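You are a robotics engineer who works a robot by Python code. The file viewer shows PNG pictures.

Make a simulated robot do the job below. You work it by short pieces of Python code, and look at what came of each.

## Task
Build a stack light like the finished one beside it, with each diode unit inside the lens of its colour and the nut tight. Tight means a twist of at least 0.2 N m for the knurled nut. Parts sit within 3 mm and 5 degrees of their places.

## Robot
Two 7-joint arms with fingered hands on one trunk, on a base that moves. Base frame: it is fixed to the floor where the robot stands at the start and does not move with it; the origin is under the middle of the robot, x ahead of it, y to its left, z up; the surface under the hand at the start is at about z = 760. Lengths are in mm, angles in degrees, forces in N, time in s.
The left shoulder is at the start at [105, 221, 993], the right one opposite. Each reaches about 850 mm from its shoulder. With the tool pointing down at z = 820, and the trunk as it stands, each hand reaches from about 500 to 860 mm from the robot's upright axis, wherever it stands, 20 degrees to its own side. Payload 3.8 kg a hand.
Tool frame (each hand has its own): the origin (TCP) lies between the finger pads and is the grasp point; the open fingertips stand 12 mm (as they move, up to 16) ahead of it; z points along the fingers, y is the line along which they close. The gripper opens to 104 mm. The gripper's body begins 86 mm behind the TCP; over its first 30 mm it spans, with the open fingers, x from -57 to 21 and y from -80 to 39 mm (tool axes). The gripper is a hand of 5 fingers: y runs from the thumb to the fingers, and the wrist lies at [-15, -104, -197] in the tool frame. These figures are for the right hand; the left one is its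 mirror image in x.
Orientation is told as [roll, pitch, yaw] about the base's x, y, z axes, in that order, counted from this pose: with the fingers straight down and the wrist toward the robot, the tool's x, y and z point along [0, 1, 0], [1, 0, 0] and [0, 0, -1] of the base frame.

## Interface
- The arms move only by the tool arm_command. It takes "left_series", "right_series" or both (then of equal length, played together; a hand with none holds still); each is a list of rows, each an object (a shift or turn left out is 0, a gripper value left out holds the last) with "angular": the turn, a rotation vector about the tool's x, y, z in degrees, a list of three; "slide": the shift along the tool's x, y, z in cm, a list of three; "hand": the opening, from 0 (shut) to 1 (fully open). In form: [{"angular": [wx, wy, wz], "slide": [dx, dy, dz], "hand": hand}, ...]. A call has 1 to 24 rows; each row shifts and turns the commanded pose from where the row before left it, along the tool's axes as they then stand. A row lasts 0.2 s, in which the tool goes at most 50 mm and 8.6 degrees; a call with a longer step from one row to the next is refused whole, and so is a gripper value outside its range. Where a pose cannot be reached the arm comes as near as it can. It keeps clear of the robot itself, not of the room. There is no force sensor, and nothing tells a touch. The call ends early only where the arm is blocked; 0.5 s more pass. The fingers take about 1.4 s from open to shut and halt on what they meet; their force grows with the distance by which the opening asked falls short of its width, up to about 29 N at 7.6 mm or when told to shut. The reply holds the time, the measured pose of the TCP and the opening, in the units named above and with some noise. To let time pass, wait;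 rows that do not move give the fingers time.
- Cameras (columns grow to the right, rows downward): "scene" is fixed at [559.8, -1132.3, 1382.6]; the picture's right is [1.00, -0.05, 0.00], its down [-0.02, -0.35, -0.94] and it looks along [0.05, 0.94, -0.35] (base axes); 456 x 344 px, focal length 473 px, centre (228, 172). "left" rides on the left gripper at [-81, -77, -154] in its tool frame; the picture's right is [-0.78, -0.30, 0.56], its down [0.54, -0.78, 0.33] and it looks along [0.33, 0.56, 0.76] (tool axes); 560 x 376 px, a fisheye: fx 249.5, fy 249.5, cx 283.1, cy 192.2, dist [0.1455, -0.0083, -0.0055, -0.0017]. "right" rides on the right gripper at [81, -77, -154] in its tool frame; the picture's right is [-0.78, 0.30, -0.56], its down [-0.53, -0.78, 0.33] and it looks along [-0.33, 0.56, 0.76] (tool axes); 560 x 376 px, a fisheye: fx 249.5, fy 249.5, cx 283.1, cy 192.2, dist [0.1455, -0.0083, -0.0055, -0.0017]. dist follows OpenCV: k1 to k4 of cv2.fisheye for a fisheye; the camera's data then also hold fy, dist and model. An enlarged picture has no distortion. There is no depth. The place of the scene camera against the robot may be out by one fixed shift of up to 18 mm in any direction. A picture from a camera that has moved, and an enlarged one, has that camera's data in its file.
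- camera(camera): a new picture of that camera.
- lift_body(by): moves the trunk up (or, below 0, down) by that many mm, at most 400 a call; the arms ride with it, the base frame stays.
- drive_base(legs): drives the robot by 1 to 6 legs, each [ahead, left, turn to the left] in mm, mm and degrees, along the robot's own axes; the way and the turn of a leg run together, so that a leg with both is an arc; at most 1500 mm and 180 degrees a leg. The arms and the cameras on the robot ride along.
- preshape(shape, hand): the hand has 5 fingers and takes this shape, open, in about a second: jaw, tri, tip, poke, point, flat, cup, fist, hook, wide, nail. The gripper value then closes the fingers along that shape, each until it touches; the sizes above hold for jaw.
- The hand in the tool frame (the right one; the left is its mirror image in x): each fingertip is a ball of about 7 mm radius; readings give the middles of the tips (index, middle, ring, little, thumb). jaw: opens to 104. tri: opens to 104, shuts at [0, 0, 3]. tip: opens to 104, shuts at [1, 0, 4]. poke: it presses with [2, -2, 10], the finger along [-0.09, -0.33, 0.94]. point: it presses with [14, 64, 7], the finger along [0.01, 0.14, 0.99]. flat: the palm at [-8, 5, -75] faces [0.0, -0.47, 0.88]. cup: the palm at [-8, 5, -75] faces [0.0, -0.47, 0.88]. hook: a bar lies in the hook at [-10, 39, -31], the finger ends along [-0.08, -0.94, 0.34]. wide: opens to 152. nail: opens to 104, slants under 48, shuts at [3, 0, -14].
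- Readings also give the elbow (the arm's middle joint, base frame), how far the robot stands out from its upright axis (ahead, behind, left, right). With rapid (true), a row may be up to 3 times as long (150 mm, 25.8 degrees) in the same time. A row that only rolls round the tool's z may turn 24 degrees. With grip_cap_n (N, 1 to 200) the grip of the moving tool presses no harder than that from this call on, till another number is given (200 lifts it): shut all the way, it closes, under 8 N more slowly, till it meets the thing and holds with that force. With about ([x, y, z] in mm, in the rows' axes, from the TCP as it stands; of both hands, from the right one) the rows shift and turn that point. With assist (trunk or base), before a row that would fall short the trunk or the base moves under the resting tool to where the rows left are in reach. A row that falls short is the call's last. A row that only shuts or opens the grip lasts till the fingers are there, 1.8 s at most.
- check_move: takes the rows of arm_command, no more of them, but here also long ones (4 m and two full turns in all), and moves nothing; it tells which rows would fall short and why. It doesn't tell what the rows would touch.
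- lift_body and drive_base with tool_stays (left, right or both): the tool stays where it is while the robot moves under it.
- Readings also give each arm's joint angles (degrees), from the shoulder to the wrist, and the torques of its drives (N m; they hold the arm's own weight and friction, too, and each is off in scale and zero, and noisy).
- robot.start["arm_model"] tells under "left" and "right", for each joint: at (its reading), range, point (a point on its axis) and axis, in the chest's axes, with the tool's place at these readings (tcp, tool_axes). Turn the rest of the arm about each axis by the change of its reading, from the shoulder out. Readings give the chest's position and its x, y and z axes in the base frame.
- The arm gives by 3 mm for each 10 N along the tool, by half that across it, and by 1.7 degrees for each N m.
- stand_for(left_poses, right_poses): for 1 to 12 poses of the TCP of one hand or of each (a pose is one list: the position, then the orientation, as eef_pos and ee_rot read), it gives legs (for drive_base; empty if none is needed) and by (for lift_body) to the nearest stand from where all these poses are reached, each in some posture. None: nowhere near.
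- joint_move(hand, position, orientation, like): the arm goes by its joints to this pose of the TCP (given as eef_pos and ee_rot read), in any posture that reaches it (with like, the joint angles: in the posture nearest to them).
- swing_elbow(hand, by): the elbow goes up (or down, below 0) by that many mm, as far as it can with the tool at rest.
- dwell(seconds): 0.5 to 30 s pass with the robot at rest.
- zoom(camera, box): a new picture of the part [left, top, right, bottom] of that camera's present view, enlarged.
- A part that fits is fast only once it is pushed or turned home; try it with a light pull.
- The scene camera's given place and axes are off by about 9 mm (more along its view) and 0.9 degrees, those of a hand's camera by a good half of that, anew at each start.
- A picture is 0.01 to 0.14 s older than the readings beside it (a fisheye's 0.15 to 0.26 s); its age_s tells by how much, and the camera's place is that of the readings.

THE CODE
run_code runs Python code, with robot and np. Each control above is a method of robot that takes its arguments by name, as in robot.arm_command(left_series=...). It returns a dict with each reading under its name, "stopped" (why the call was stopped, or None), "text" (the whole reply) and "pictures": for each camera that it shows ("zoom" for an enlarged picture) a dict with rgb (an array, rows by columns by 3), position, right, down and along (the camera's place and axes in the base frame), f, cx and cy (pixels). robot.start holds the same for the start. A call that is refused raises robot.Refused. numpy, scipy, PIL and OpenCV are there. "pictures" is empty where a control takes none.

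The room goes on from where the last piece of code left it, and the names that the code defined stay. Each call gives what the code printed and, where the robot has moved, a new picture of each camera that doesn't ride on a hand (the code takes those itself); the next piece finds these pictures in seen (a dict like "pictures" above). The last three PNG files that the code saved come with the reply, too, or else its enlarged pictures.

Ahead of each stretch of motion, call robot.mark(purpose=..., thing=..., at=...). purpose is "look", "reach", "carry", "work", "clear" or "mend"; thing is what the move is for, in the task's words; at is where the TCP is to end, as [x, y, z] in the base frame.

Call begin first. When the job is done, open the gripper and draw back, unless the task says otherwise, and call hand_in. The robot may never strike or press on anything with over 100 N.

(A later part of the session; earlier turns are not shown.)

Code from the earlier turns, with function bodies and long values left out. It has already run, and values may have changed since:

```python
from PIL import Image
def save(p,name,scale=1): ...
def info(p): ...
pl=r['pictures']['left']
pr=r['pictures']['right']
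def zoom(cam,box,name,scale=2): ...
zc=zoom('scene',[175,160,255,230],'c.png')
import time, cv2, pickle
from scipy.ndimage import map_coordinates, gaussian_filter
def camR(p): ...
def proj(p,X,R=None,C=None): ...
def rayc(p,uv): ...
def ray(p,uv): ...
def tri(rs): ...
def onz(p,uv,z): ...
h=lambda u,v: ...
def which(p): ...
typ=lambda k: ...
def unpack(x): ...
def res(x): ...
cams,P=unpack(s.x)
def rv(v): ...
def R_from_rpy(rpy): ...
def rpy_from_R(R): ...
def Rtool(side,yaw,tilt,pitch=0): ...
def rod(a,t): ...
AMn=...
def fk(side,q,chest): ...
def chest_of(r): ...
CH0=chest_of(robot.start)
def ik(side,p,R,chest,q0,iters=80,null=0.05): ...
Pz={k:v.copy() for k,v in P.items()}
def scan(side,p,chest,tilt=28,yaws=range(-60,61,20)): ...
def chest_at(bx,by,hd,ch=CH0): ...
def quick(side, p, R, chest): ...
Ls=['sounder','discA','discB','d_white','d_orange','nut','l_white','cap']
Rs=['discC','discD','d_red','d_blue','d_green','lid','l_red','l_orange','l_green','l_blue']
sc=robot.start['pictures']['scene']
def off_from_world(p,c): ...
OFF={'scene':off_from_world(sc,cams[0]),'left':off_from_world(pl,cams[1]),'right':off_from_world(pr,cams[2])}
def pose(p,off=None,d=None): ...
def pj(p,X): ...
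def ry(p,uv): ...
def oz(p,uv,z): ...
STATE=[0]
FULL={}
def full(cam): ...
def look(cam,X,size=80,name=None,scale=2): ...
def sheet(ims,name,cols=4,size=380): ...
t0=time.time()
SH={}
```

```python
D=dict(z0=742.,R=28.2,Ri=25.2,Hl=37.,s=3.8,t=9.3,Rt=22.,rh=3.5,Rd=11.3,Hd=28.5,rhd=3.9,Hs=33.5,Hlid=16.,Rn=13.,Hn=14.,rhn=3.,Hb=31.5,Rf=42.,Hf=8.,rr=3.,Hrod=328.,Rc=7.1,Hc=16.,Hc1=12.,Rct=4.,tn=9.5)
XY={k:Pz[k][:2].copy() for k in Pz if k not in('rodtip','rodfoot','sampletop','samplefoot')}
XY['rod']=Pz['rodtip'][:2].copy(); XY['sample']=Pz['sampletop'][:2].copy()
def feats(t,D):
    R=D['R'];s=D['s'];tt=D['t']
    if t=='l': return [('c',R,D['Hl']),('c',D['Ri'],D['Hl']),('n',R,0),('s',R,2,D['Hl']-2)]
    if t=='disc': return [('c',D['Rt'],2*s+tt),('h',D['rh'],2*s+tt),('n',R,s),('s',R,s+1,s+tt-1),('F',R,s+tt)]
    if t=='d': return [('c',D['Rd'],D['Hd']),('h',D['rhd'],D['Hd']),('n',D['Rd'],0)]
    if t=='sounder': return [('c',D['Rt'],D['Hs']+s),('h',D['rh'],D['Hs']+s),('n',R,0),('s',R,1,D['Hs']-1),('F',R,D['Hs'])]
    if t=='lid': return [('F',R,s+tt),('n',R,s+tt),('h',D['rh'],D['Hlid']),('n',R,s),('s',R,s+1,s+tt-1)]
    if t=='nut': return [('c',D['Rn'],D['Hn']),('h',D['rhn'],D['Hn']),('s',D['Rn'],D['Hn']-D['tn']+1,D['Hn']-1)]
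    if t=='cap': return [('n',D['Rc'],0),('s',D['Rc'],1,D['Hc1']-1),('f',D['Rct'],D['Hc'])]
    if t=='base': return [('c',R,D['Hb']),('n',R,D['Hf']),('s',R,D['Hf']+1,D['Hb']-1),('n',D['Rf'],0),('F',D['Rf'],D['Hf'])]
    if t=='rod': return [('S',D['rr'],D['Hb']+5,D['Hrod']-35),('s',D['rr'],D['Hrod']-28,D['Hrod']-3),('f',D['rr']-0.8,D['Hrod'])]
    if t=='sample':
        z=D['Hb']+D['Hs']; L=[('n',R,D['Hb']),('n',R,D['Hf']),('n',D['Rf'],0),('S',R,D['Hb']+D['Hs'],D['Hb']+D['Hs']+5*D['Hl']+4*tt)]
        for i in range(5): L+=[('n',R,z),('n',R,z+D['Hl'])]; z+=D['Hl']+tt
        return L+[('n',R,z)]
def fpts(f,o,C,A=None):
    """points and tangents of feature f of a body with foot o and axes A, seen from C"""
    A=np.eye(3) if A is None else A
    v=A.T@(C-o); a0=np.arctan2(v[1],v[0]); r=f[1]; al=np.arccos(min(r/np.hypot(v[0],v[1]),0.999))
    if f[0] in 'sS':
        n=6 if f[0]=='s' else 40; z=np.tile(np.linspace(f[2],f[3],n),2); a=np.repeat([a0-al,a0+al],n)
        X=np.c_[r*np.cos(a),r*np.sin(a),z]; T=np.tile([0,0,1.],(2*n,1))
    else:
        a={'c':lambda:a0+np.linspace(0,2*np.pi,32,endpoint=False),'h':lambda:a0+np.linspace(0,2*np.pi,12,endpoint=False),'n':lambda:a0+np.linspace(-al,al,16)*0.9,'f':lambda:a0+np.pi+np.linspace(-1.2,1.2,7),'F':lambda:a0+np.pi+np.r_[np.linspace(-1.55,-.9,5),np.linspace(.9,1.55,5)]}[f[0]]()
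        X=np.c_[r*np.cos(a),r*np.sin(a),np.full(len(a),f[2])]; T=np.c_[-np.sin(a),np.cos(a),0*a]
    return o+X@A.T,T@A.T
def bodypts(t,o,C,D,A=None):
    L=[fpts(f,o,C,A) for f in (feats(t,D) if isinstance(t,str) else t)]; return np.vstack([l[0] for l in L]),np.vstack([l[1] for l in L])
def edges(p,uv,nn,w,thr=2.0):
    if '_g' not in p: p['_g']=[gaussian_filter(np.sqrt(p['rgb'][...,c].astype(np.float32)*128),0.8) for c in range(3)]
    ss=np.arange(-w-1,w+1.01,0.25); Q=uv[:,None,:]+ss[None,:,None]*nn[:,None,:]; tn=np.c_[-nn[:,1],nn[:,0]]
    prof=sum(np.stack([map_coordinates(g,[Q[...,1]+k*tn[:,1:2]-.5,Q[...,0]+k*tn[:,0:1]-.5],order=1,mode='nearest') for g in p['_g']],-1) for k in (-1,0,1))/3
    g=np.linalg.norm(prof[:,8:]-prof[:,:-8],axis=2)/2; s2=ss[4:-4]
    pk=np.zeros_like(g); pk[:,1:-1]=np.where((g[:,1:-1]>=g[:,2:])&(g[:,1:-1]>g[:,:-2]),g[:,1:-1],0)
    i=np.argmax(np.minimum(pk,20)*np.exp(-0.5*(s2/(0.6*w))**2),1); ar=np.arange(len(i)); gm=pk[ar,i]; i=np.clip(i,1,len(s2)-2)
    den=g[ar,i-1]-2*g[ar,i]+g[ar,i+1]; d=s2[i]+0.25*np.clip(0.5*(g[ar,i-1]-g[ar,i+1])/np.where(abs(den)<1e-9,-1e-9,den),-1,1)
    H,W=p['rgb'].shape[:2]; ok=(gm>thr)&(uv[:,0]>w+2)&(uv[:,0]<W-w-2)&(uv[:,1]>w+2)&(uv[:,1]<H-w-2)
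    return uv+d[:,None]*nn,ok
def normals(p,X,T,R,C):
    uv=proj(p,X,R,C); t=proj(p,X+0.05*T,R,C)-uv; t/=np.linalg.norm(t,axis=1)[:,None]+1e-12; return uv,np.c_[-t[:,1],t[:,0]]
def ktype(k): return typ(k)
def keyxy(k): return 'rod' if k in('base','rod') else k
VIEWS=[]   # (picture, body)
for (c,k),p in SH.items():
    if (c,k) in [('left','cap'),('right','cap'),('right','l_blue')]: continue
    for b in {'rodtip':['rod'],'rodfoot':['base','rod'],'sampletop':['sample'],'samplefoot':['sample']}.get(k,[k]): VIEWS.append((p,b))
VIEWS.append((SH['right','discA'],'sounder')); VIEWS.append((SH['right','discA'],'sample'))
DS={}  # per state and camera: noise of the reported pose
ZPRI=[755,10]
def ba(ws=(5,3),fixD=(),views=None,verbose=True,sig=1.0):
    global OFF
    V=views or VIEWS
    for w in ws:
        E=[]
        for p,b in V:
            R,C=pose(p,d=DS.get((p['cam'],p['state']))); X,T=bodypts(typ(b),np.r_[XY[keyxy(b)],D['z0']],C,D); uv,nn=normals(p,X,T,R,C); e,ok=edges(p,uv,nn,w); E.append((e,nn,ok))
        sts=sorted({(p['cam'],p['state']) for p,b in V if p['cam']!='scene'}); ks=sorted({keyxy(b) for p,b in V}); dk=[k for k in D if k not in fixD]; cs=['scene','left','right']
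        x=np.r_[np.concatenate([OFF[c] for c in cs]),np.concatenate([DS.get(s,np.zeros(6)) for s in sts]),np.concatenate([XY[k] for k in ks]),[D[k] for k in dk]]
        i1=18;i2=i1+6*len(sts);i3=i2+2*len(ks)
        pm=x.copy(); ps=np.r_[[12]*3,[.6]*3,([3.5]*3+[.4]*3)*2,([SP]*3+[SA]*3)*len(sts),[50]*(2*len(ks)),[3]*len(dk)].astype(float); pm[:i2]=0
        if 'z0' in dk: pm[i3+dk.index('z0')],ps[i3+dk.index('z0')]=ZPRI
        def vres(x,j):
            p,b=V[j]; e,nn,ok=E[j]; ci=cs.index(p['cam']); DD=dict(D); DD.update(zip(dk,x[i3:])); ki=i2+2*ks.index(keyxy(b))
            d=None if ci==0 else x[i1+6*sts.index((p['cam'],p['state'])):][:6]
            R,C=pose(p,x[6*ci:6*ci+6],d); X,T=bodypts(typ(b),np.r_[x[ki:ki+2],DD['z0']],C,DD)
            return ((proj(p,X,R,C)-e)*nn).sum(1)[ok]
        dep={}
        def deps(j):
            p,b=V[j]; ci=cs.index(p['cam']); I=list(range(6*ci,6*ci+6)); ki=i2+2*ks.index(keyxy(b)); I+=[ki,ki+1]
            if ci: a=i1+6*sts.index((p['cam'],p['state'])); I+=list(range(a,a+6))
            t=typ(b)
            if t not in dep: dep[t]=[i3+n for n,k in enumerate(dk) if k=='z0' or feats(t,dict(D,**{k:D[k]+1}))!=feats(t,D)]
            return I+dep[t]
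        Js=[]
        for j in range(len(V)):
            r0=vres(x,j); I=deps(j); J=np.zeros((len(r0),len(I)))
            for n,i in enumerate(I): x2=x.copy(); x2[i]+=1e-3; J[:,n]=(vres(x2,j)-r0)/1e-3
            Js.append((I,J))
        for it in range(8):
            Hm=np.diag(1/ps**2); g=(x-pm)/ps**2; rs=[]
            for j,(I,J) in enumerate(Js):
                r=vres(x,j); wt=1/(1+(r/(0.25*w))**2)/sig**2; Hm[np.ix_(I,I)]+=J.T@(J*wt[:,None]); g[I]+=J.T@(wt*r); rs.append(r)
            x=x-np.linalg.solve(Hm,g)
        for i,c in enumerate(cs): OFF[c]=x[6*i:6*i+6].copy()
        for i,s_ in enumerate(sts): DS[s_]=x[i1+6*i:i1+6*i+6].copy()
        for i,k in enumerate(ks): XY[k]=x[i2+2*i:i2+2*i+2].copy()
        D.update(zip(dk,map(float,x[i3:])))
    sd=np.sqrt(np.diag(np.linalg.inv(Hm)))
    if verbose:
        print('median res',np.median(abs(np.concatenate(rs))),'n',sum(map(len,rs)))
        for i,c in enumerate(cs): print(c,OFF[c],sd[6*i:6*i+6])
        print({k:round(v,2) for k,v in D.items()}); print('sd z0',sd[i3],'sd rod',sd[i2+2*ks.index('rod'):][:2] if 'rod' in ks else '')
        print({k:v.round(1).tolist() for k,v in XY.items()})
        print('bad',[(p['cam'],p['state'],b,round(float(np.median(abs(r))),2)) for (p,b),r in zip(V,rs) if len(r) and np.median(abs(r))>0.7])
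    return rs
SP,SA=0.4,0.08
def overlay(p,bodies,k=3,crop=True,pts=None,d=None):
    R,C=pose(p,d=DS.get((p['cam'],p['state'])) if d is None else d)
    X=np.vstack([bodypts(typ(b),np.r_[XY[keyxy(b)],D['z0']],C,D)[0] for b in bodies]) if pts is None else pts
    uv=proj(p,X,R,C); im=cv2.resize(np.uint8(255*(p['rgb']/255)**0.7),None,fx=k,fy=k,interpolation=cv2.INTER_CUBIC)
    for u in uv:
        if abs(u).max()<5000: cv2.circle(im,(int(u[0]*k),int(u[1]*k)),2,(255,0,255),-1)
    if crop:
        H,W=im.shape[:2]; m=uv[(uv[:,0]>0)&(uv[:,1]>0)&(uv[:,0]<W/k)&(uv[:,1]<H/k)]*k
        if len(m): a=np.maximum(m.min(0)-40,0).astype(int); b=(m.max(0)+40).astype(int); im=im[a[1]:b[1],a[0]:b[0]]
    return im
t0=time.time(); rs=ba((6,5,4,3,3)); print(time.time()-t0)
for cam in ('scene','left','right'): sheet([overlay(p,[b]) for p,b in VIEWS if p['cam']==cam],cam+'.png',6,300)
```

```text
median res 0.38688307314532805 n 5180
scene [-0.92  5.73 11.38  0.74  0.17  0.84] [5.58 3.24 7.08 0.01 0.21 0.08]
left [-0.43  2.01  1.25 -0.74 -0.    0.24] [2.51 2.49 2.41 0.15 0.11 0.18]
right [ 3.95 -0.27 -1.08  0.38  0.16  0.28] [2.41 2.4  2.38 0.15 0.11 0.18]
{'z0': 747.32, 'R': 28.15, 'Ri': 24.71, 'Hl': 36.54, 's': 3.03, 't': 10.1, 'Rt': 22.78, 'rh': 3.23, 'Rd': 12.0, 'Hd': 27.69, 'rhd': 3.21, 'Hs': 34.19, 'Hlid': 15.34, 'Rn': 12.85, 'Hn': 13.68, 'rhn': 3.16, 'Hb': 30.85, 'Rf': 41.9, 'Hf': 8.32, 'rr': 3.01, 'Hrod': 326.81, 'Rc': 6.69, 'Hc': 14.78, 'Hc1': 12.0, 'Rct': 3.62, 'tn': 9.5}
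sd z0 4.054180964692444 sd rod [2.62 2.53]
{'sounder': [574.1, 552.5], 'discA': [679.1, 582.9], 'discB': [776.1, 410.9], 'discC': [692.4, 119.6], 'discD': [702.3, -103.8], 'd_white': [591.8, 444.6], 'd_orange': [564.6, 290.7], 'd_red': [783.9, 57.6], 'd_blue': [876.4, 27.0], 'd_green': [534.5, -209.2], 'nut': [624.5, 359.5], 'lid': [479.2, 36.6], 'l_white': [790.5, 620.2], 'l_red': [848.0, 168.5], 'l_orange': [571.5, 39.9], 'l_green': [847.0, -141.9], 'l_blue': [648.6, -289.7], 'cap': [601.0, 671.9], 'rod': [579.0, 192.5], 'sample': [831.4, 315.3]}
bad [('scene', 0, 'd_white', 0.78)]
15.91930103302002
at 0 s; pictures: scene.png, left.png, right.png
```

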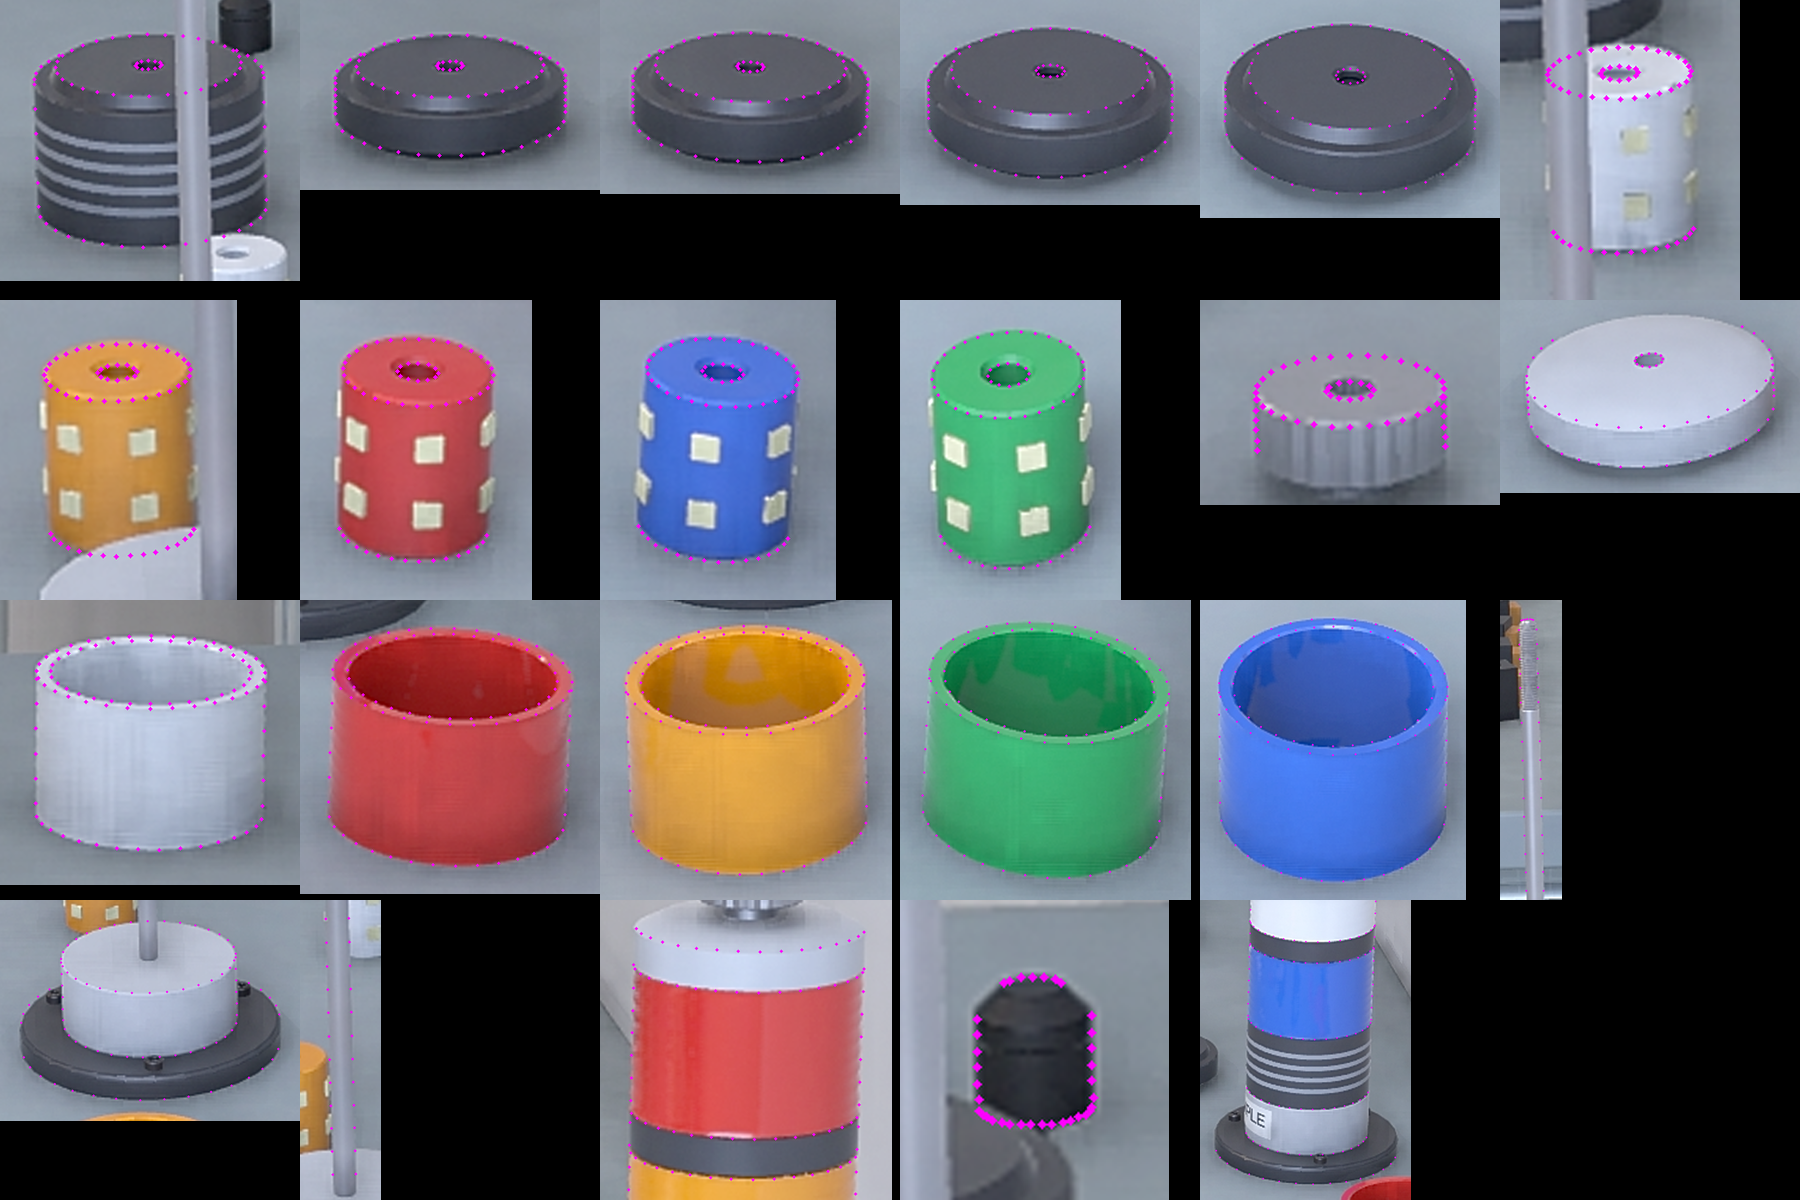

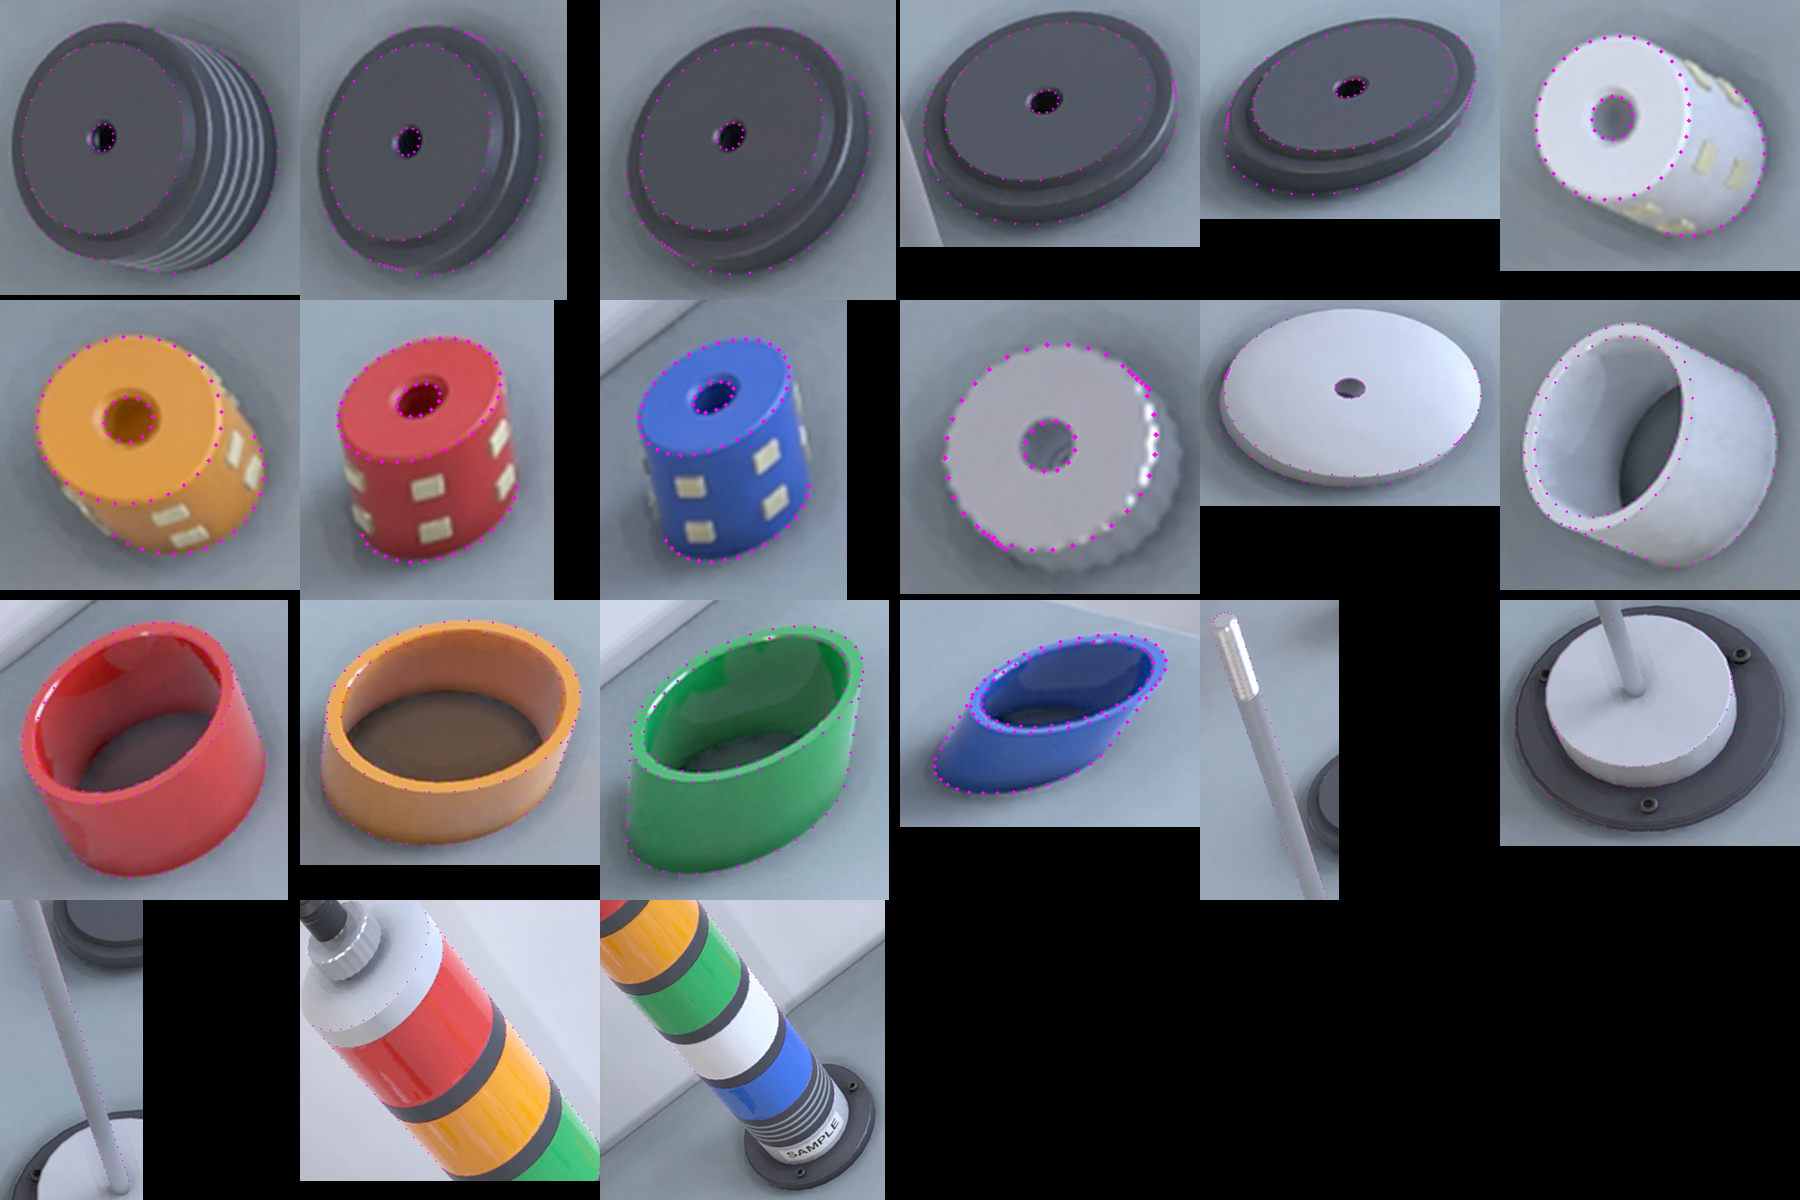

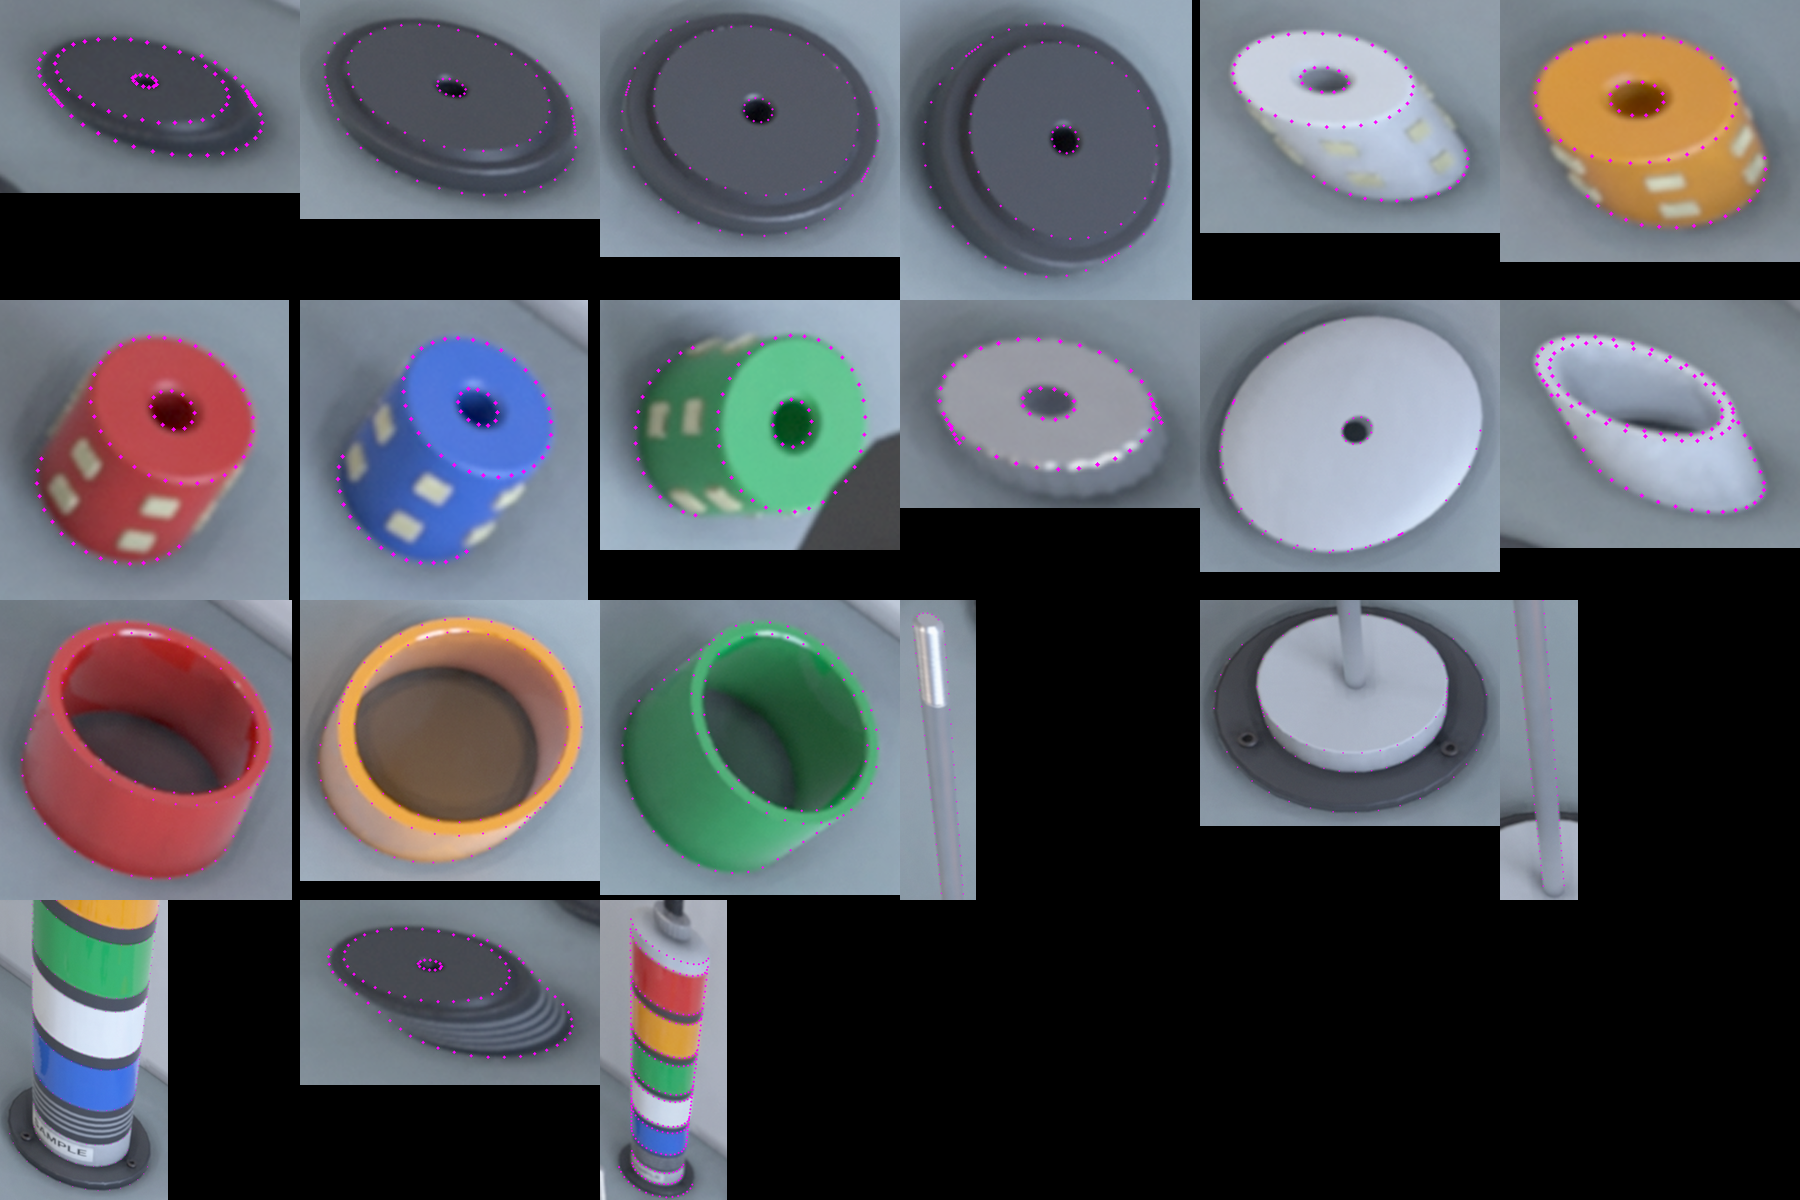

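```python
LAST={}
def upd(r,show=True):
    STATE[0]+=1; LAST.clear(); LAST.update({k:v for k,v in r.items() if k!='pictures'}); LOG.append(dict(LAST,state=STATE[0]))
    if r.get('stopped'): print('STOPPED:',r['stopped'])
    return r
LOG=[dict({k:v for k,v in robot.start.items() if k!='pictures'},state=0)]
robot.mark(purpose='reach',thing='sounder',at=[574,552,780])
r=upd(robot.drive_base(legs=[[70,100,0]])); print(r['text'])
r=upd(robot.preshape(shape='tip',hand='left')); print(r['text'])
save(full('left'),'l.png',2); save(full('right'),'r.png',2)
look('scene',np.array(r['left_eef_pos'])+[0,0,40],260,'a.png')
```

```text
time_s: 1.7
left_eef_pos: [496.5, 442.2, 1219.0]
left_ee_rot: [-0.1, 0.1, -0.2]
left_opening: 103.7
left_shape: jaw
left_fingertips: [[-6.2, 57.4, 2.7], [10.2, 58.9, 4.2], [28.1, 60.1, 0.3], [43.3, 56.7, -18.3], [-0.1, -58.7, 1.6]]
left_joint angles: [169.6, 61.8, -85.6, 85.7, 99.8, -115.2, 26.6]
left_joint torques: [8.1, -8.19, 4.07, -1.57, -0.23, 0.73, 0.11]
left_elbow: [251.1, 560.7, 1137.7]
right_eef_pos: [552.8, 72.4, 1189.2]
right_ee_rot: [-0.1, 0.1, 0.0]
right_opening: 103.8
right_shape: jaw
right_fingertips: [[6.0, 58.0, 3.5], [-11.4, 59.0, 4.4], [-27.6, 59.4, 0.4], [-42.6, 56.7, -19.7], [-1.1, -59.4, 2.0]]
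right_joint angles: [146.9, 18.1, -64.7, 80.0, -94.3, 115.1, -119.0]
right_joint torques: [13.1, 0.74, 5.36, -2.97, -0.68, -0.3, -0.03]
right_elbow: [393.0, -189.4, 1175.7]
trunk travel left (down, up): [-93.0, 363.0]
robot x, y, heading: [70.6, 98.9, -0.0]
stands out: [560.0, 379.0, 530.0, 362.0]
chest position: [138.3, 98.9, 1005.7]
chest axes: [[0.9415, -0.0015, -0.3369], [0.0011, 1.0, -0.0014], [0.3369, 0.0009, 0.9415]]
time_s: 2.6
left_eef_pos: [493.3, 439.6, 1220.1]
left_ee_rot: [0.0, 0.0, -0.2]
left_opening: 97.6
left_shape: tip
left_fingertips: [[0.0, 57.3, 2.3], [8.9, -2.4, -46.7], [25.0, -6.2, -51.9], [37.1, -9.1, -55.8], [-0.1, -58.7, 1.6]]
left_joint angles: [169.6, 61.8, -85.6, 85.8, 99.8, -115.2, 26.6]
left_joint torques: [7.17, -7.15, 3.89, -1.24, -0.28, 0.78, 0.12]
left_elbow: [251.1, 560.7, 1137.7]
right_eef_pos: [552.2, 71.9, 1190.9]
right_ee_rot: [0.0, 0.0, 0.0]
right_opening: 103.8
right_shape: jaw
right_fingertips: [[6.0, 58.0, 3.5], [-11.4, 59.0, 4.4], [-27.6, 59.4, 0.4], [-42.6, 56.7, -19.7], [-1.1, -59.4, 2.0]]
right_joint angles: [147.0, 18.1, -64.7, 80.0, -94.3, 115.1, -119.0]
right_joint torques: [11.95, 0.9, 4.88, -2.32, -0.68, -0.47, 0.04]
right_elbow: [394.8, -191.6, 1177.0]
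trunk travel left (down, up): [-93.0, 363.0]
robot x, y, heading: [70.3, 98.5, -0.0]
stands out: [559.0, 379.0, 529.0, 364.0]
chest position: [135.7, 96.6, 1006.8]
chest axes: [[0.942, -0.0013, -0.3356], [0.0013, 1.0, -0.0001], [0.3356, -0.0004, 0.942]]
at 4 s; pictures: scene, l.png, r.png, a.png
```

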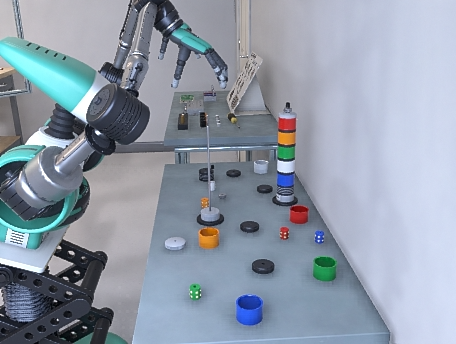

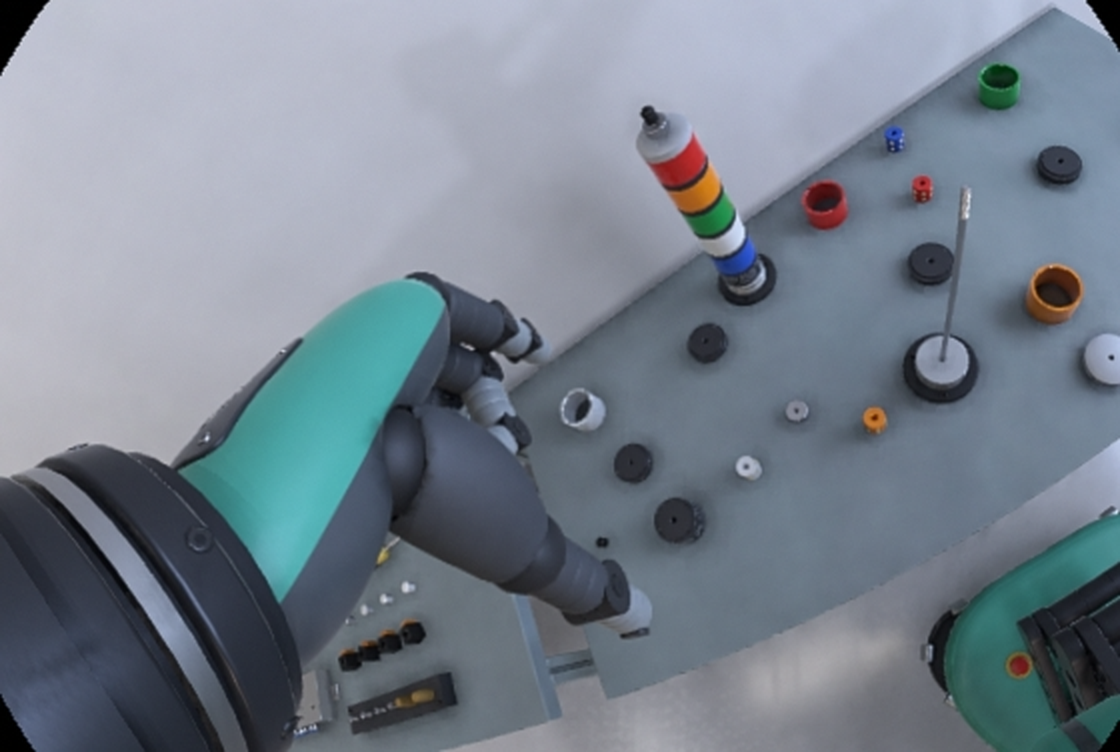

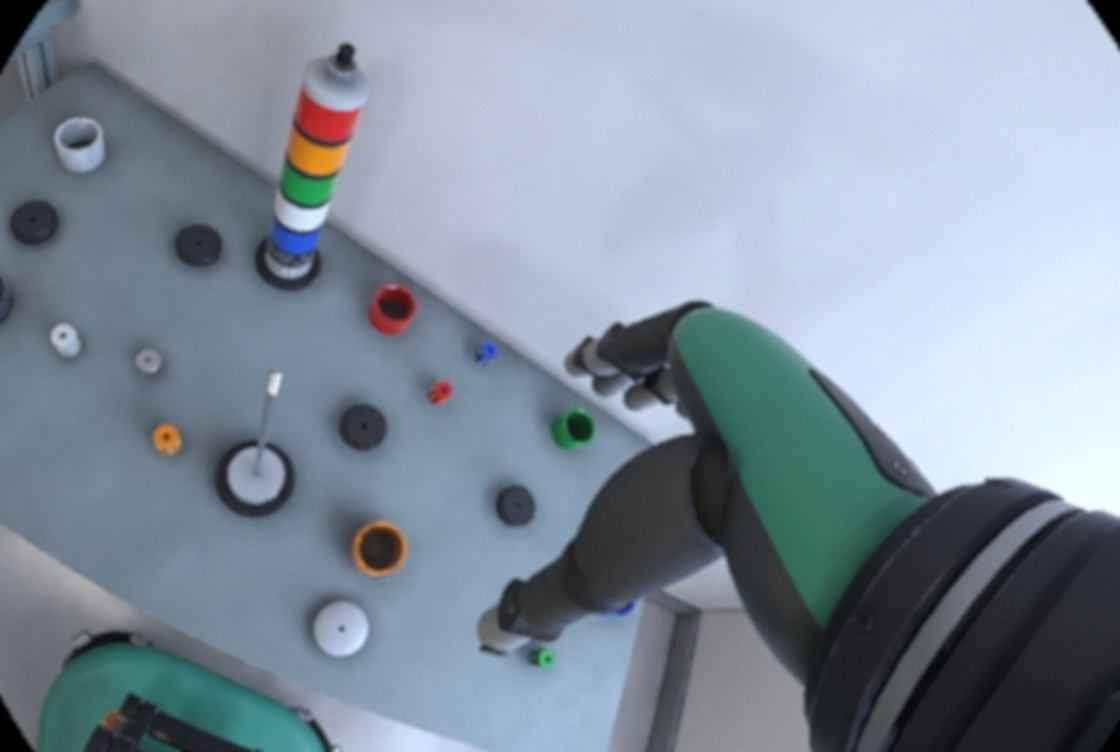

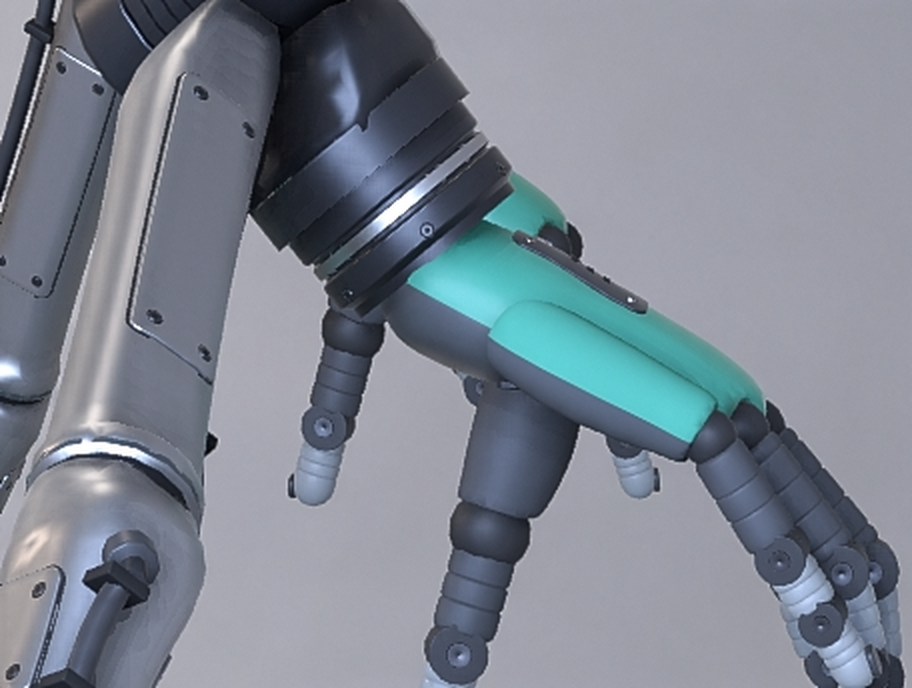

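```python
from matplotlib.path import Path as MPath
```

```text
Traceback (most recent call last):
  File "code14", line 2, in <module>
    from matplotlib.path import Path as MPath
ModuleNotFoundError: No module named 'matplotlib'
at 4 s; pictures: none, as the robot has not moved
```

```python
HP=np.array([(-50,440),(410,255),(565,310),(560,370),(545,440),(570,505),(670,585),(670,655),(555,630),(395,545),(315,660),(315,800),(-50,800)],np.float32)/2
def hidden(cam,X):
    if cam=='scene': return False
    uv=pj(full(cam),X)[0]
    if cam=='right': uv=np.array([566.2-uv[0],uv[1]])
    return cv2.pointPolygonTest(HP,(float(uv[0]),float(uv[1])),True)>-3
MID={'l':18,'disc':10,'d':16,'sounder':20,'lid':10,'nut':10,'cap':8,'base':18}
ONTABLE=set(k for k in XY if k not in('rod','sample'))|{'base'}
def collect(cam,bodies=None,maxd=700,maxang=52,rodz=(310,170),verbose=True):
    f=full(cam); R,C=pose(f); new=[]
    T=[(b,np.r_[XY[keyxy(b)],D['z0']+MID[typ(b)]],110 if b=='base' else 85 if typ(b) in('l','disc','sounder','lid') else 50) for b in (sorted(ONTABLE) if bodies is None else bodies)]
    T+=[('rod',np.r_[XY['rod'],D['z0']+z],70) for z in rodz]
    if bodies is None: T+=[('sample',np.r_[XY['sample'],D['z0']+z],170) for z in (80,220)]
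    for b,X,sz in T:
        v=R@(X-C); n=np.linalg.norm(v)
        if cam!='scene' and (n>maxd or np.degrees(np.arccos(v[2]/n))>maxang or hidden(cam,X)): continue
        p=look(cam,X,sz)
        if p is not None: new.append((p,b))
    if verbose: print(cam,[b for p,b in new])
    return new
n1=collect('left'); n2=collect('right')
VIEWS+=n1+n2
rs=ba((12,8,5,3,3))
sheet([overlay(p,[b]) for p,b in n1],'left.png',6,260); sheet([overlay(p,[b]) for p,b in n2],'right.png',6,260); print(DS)
```

```text
left ['base', 'd_orange', 'd_white', 'nut', 'sounder', 'rod', 'rod', 'sample', 'sample']
right ['base', 'd_green', 'd_orange', 'd_red', 'd_white', 'discC', 'discD', 'l_orange', 'l_red', 'lid', 'nut', 'rod', 'rod', 'sample', 'sample']
median res 0.394617212651711 n 7546
scene [ 1.15  3.1  18.76  0.74  0.01  0.78] [4.13 2.66 4.32 0.01 0.14 0.05]
left [ 0.99  2.7   1.46 -0.79 -0.01  0.14] [2.42 2.41 2.39 0.1  0.07 0.13]
right [ 4.51 -1.15 -1.3   0.46  0.1   0.1 ] [2.38 2.38 2.37 0.1  0.08 0.13]
{'z0': 750.86, 'R': 27.99, 'Ri': 24.57, 'Hl': 36.44, 's': 3.09, 't': 9.92, 'Rt': 22.64, 'rh': 3.19, 'Rd': 11.94, 'Hd': 27.59, 'rhd': 3.22, 'Hs': 33.91, 'Hlid': 15.26, 'Rn': 12.76, 'Hn': 13.61, 'rhn': 3.16, 'Hb': 30.75, 'Rf': 41.67, 'Hf': 8.27, 'rr': 2.95, 'Hrod': 324.84, 'Rc': 6.65, 'Hc': 14.69, 'Hc1': 12.0, 'Rct': 3.59, 'tn': 9.5}
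sd z0 2.928014114692602 sd rod [2.42 2.41]
{'sounder': [571.5, 550.1], 'discA': [675.7, 580.7], 'discB': [772.6, 410.0], 'discC': [690.4, 120.2], 'discD': [700.9, -101.8], 'd_white': [589.4, 442.9], 'd_orange': [562.7, 289.9], 'd_red': [781.5, 58.9], 'd_blue': [873.5, 28.8], 'd_green': [534.4, -207.2], 'nut': [622.2, 358.5], 'lid': [478.8, 37.1], 'l_white': [786.4, 618.1], 'l_red': [844.8, 169.4], 'l_orange': [570.4, 40.7], 'l_green': [844.8, -139.2], 'l_blue': [648.1, -286.7], 'cap': [597.8, 669.0], 'rod': [577.5, 192.5], 'sample': [828.0, 315.2]}
bad [('scene', 0, 'd_white', 0.8)]
{('left', 0): array([ 0.34, -0.31,  0.88,  0.04,  0.02,  0.06]), ('right', 0): array([-0.61,  0.35, -0.49,  0.01, -0.01, -0.04]), ('left', 2): array([-0.36,  0.33, -0.91, -0.02,  0.01, -0.05]), ('right', 2): array([ 0.63, -0.39,  0.54, -0.01, -0.  ,  0.04])}
at 8 s; pictures: left.png, right.png
```

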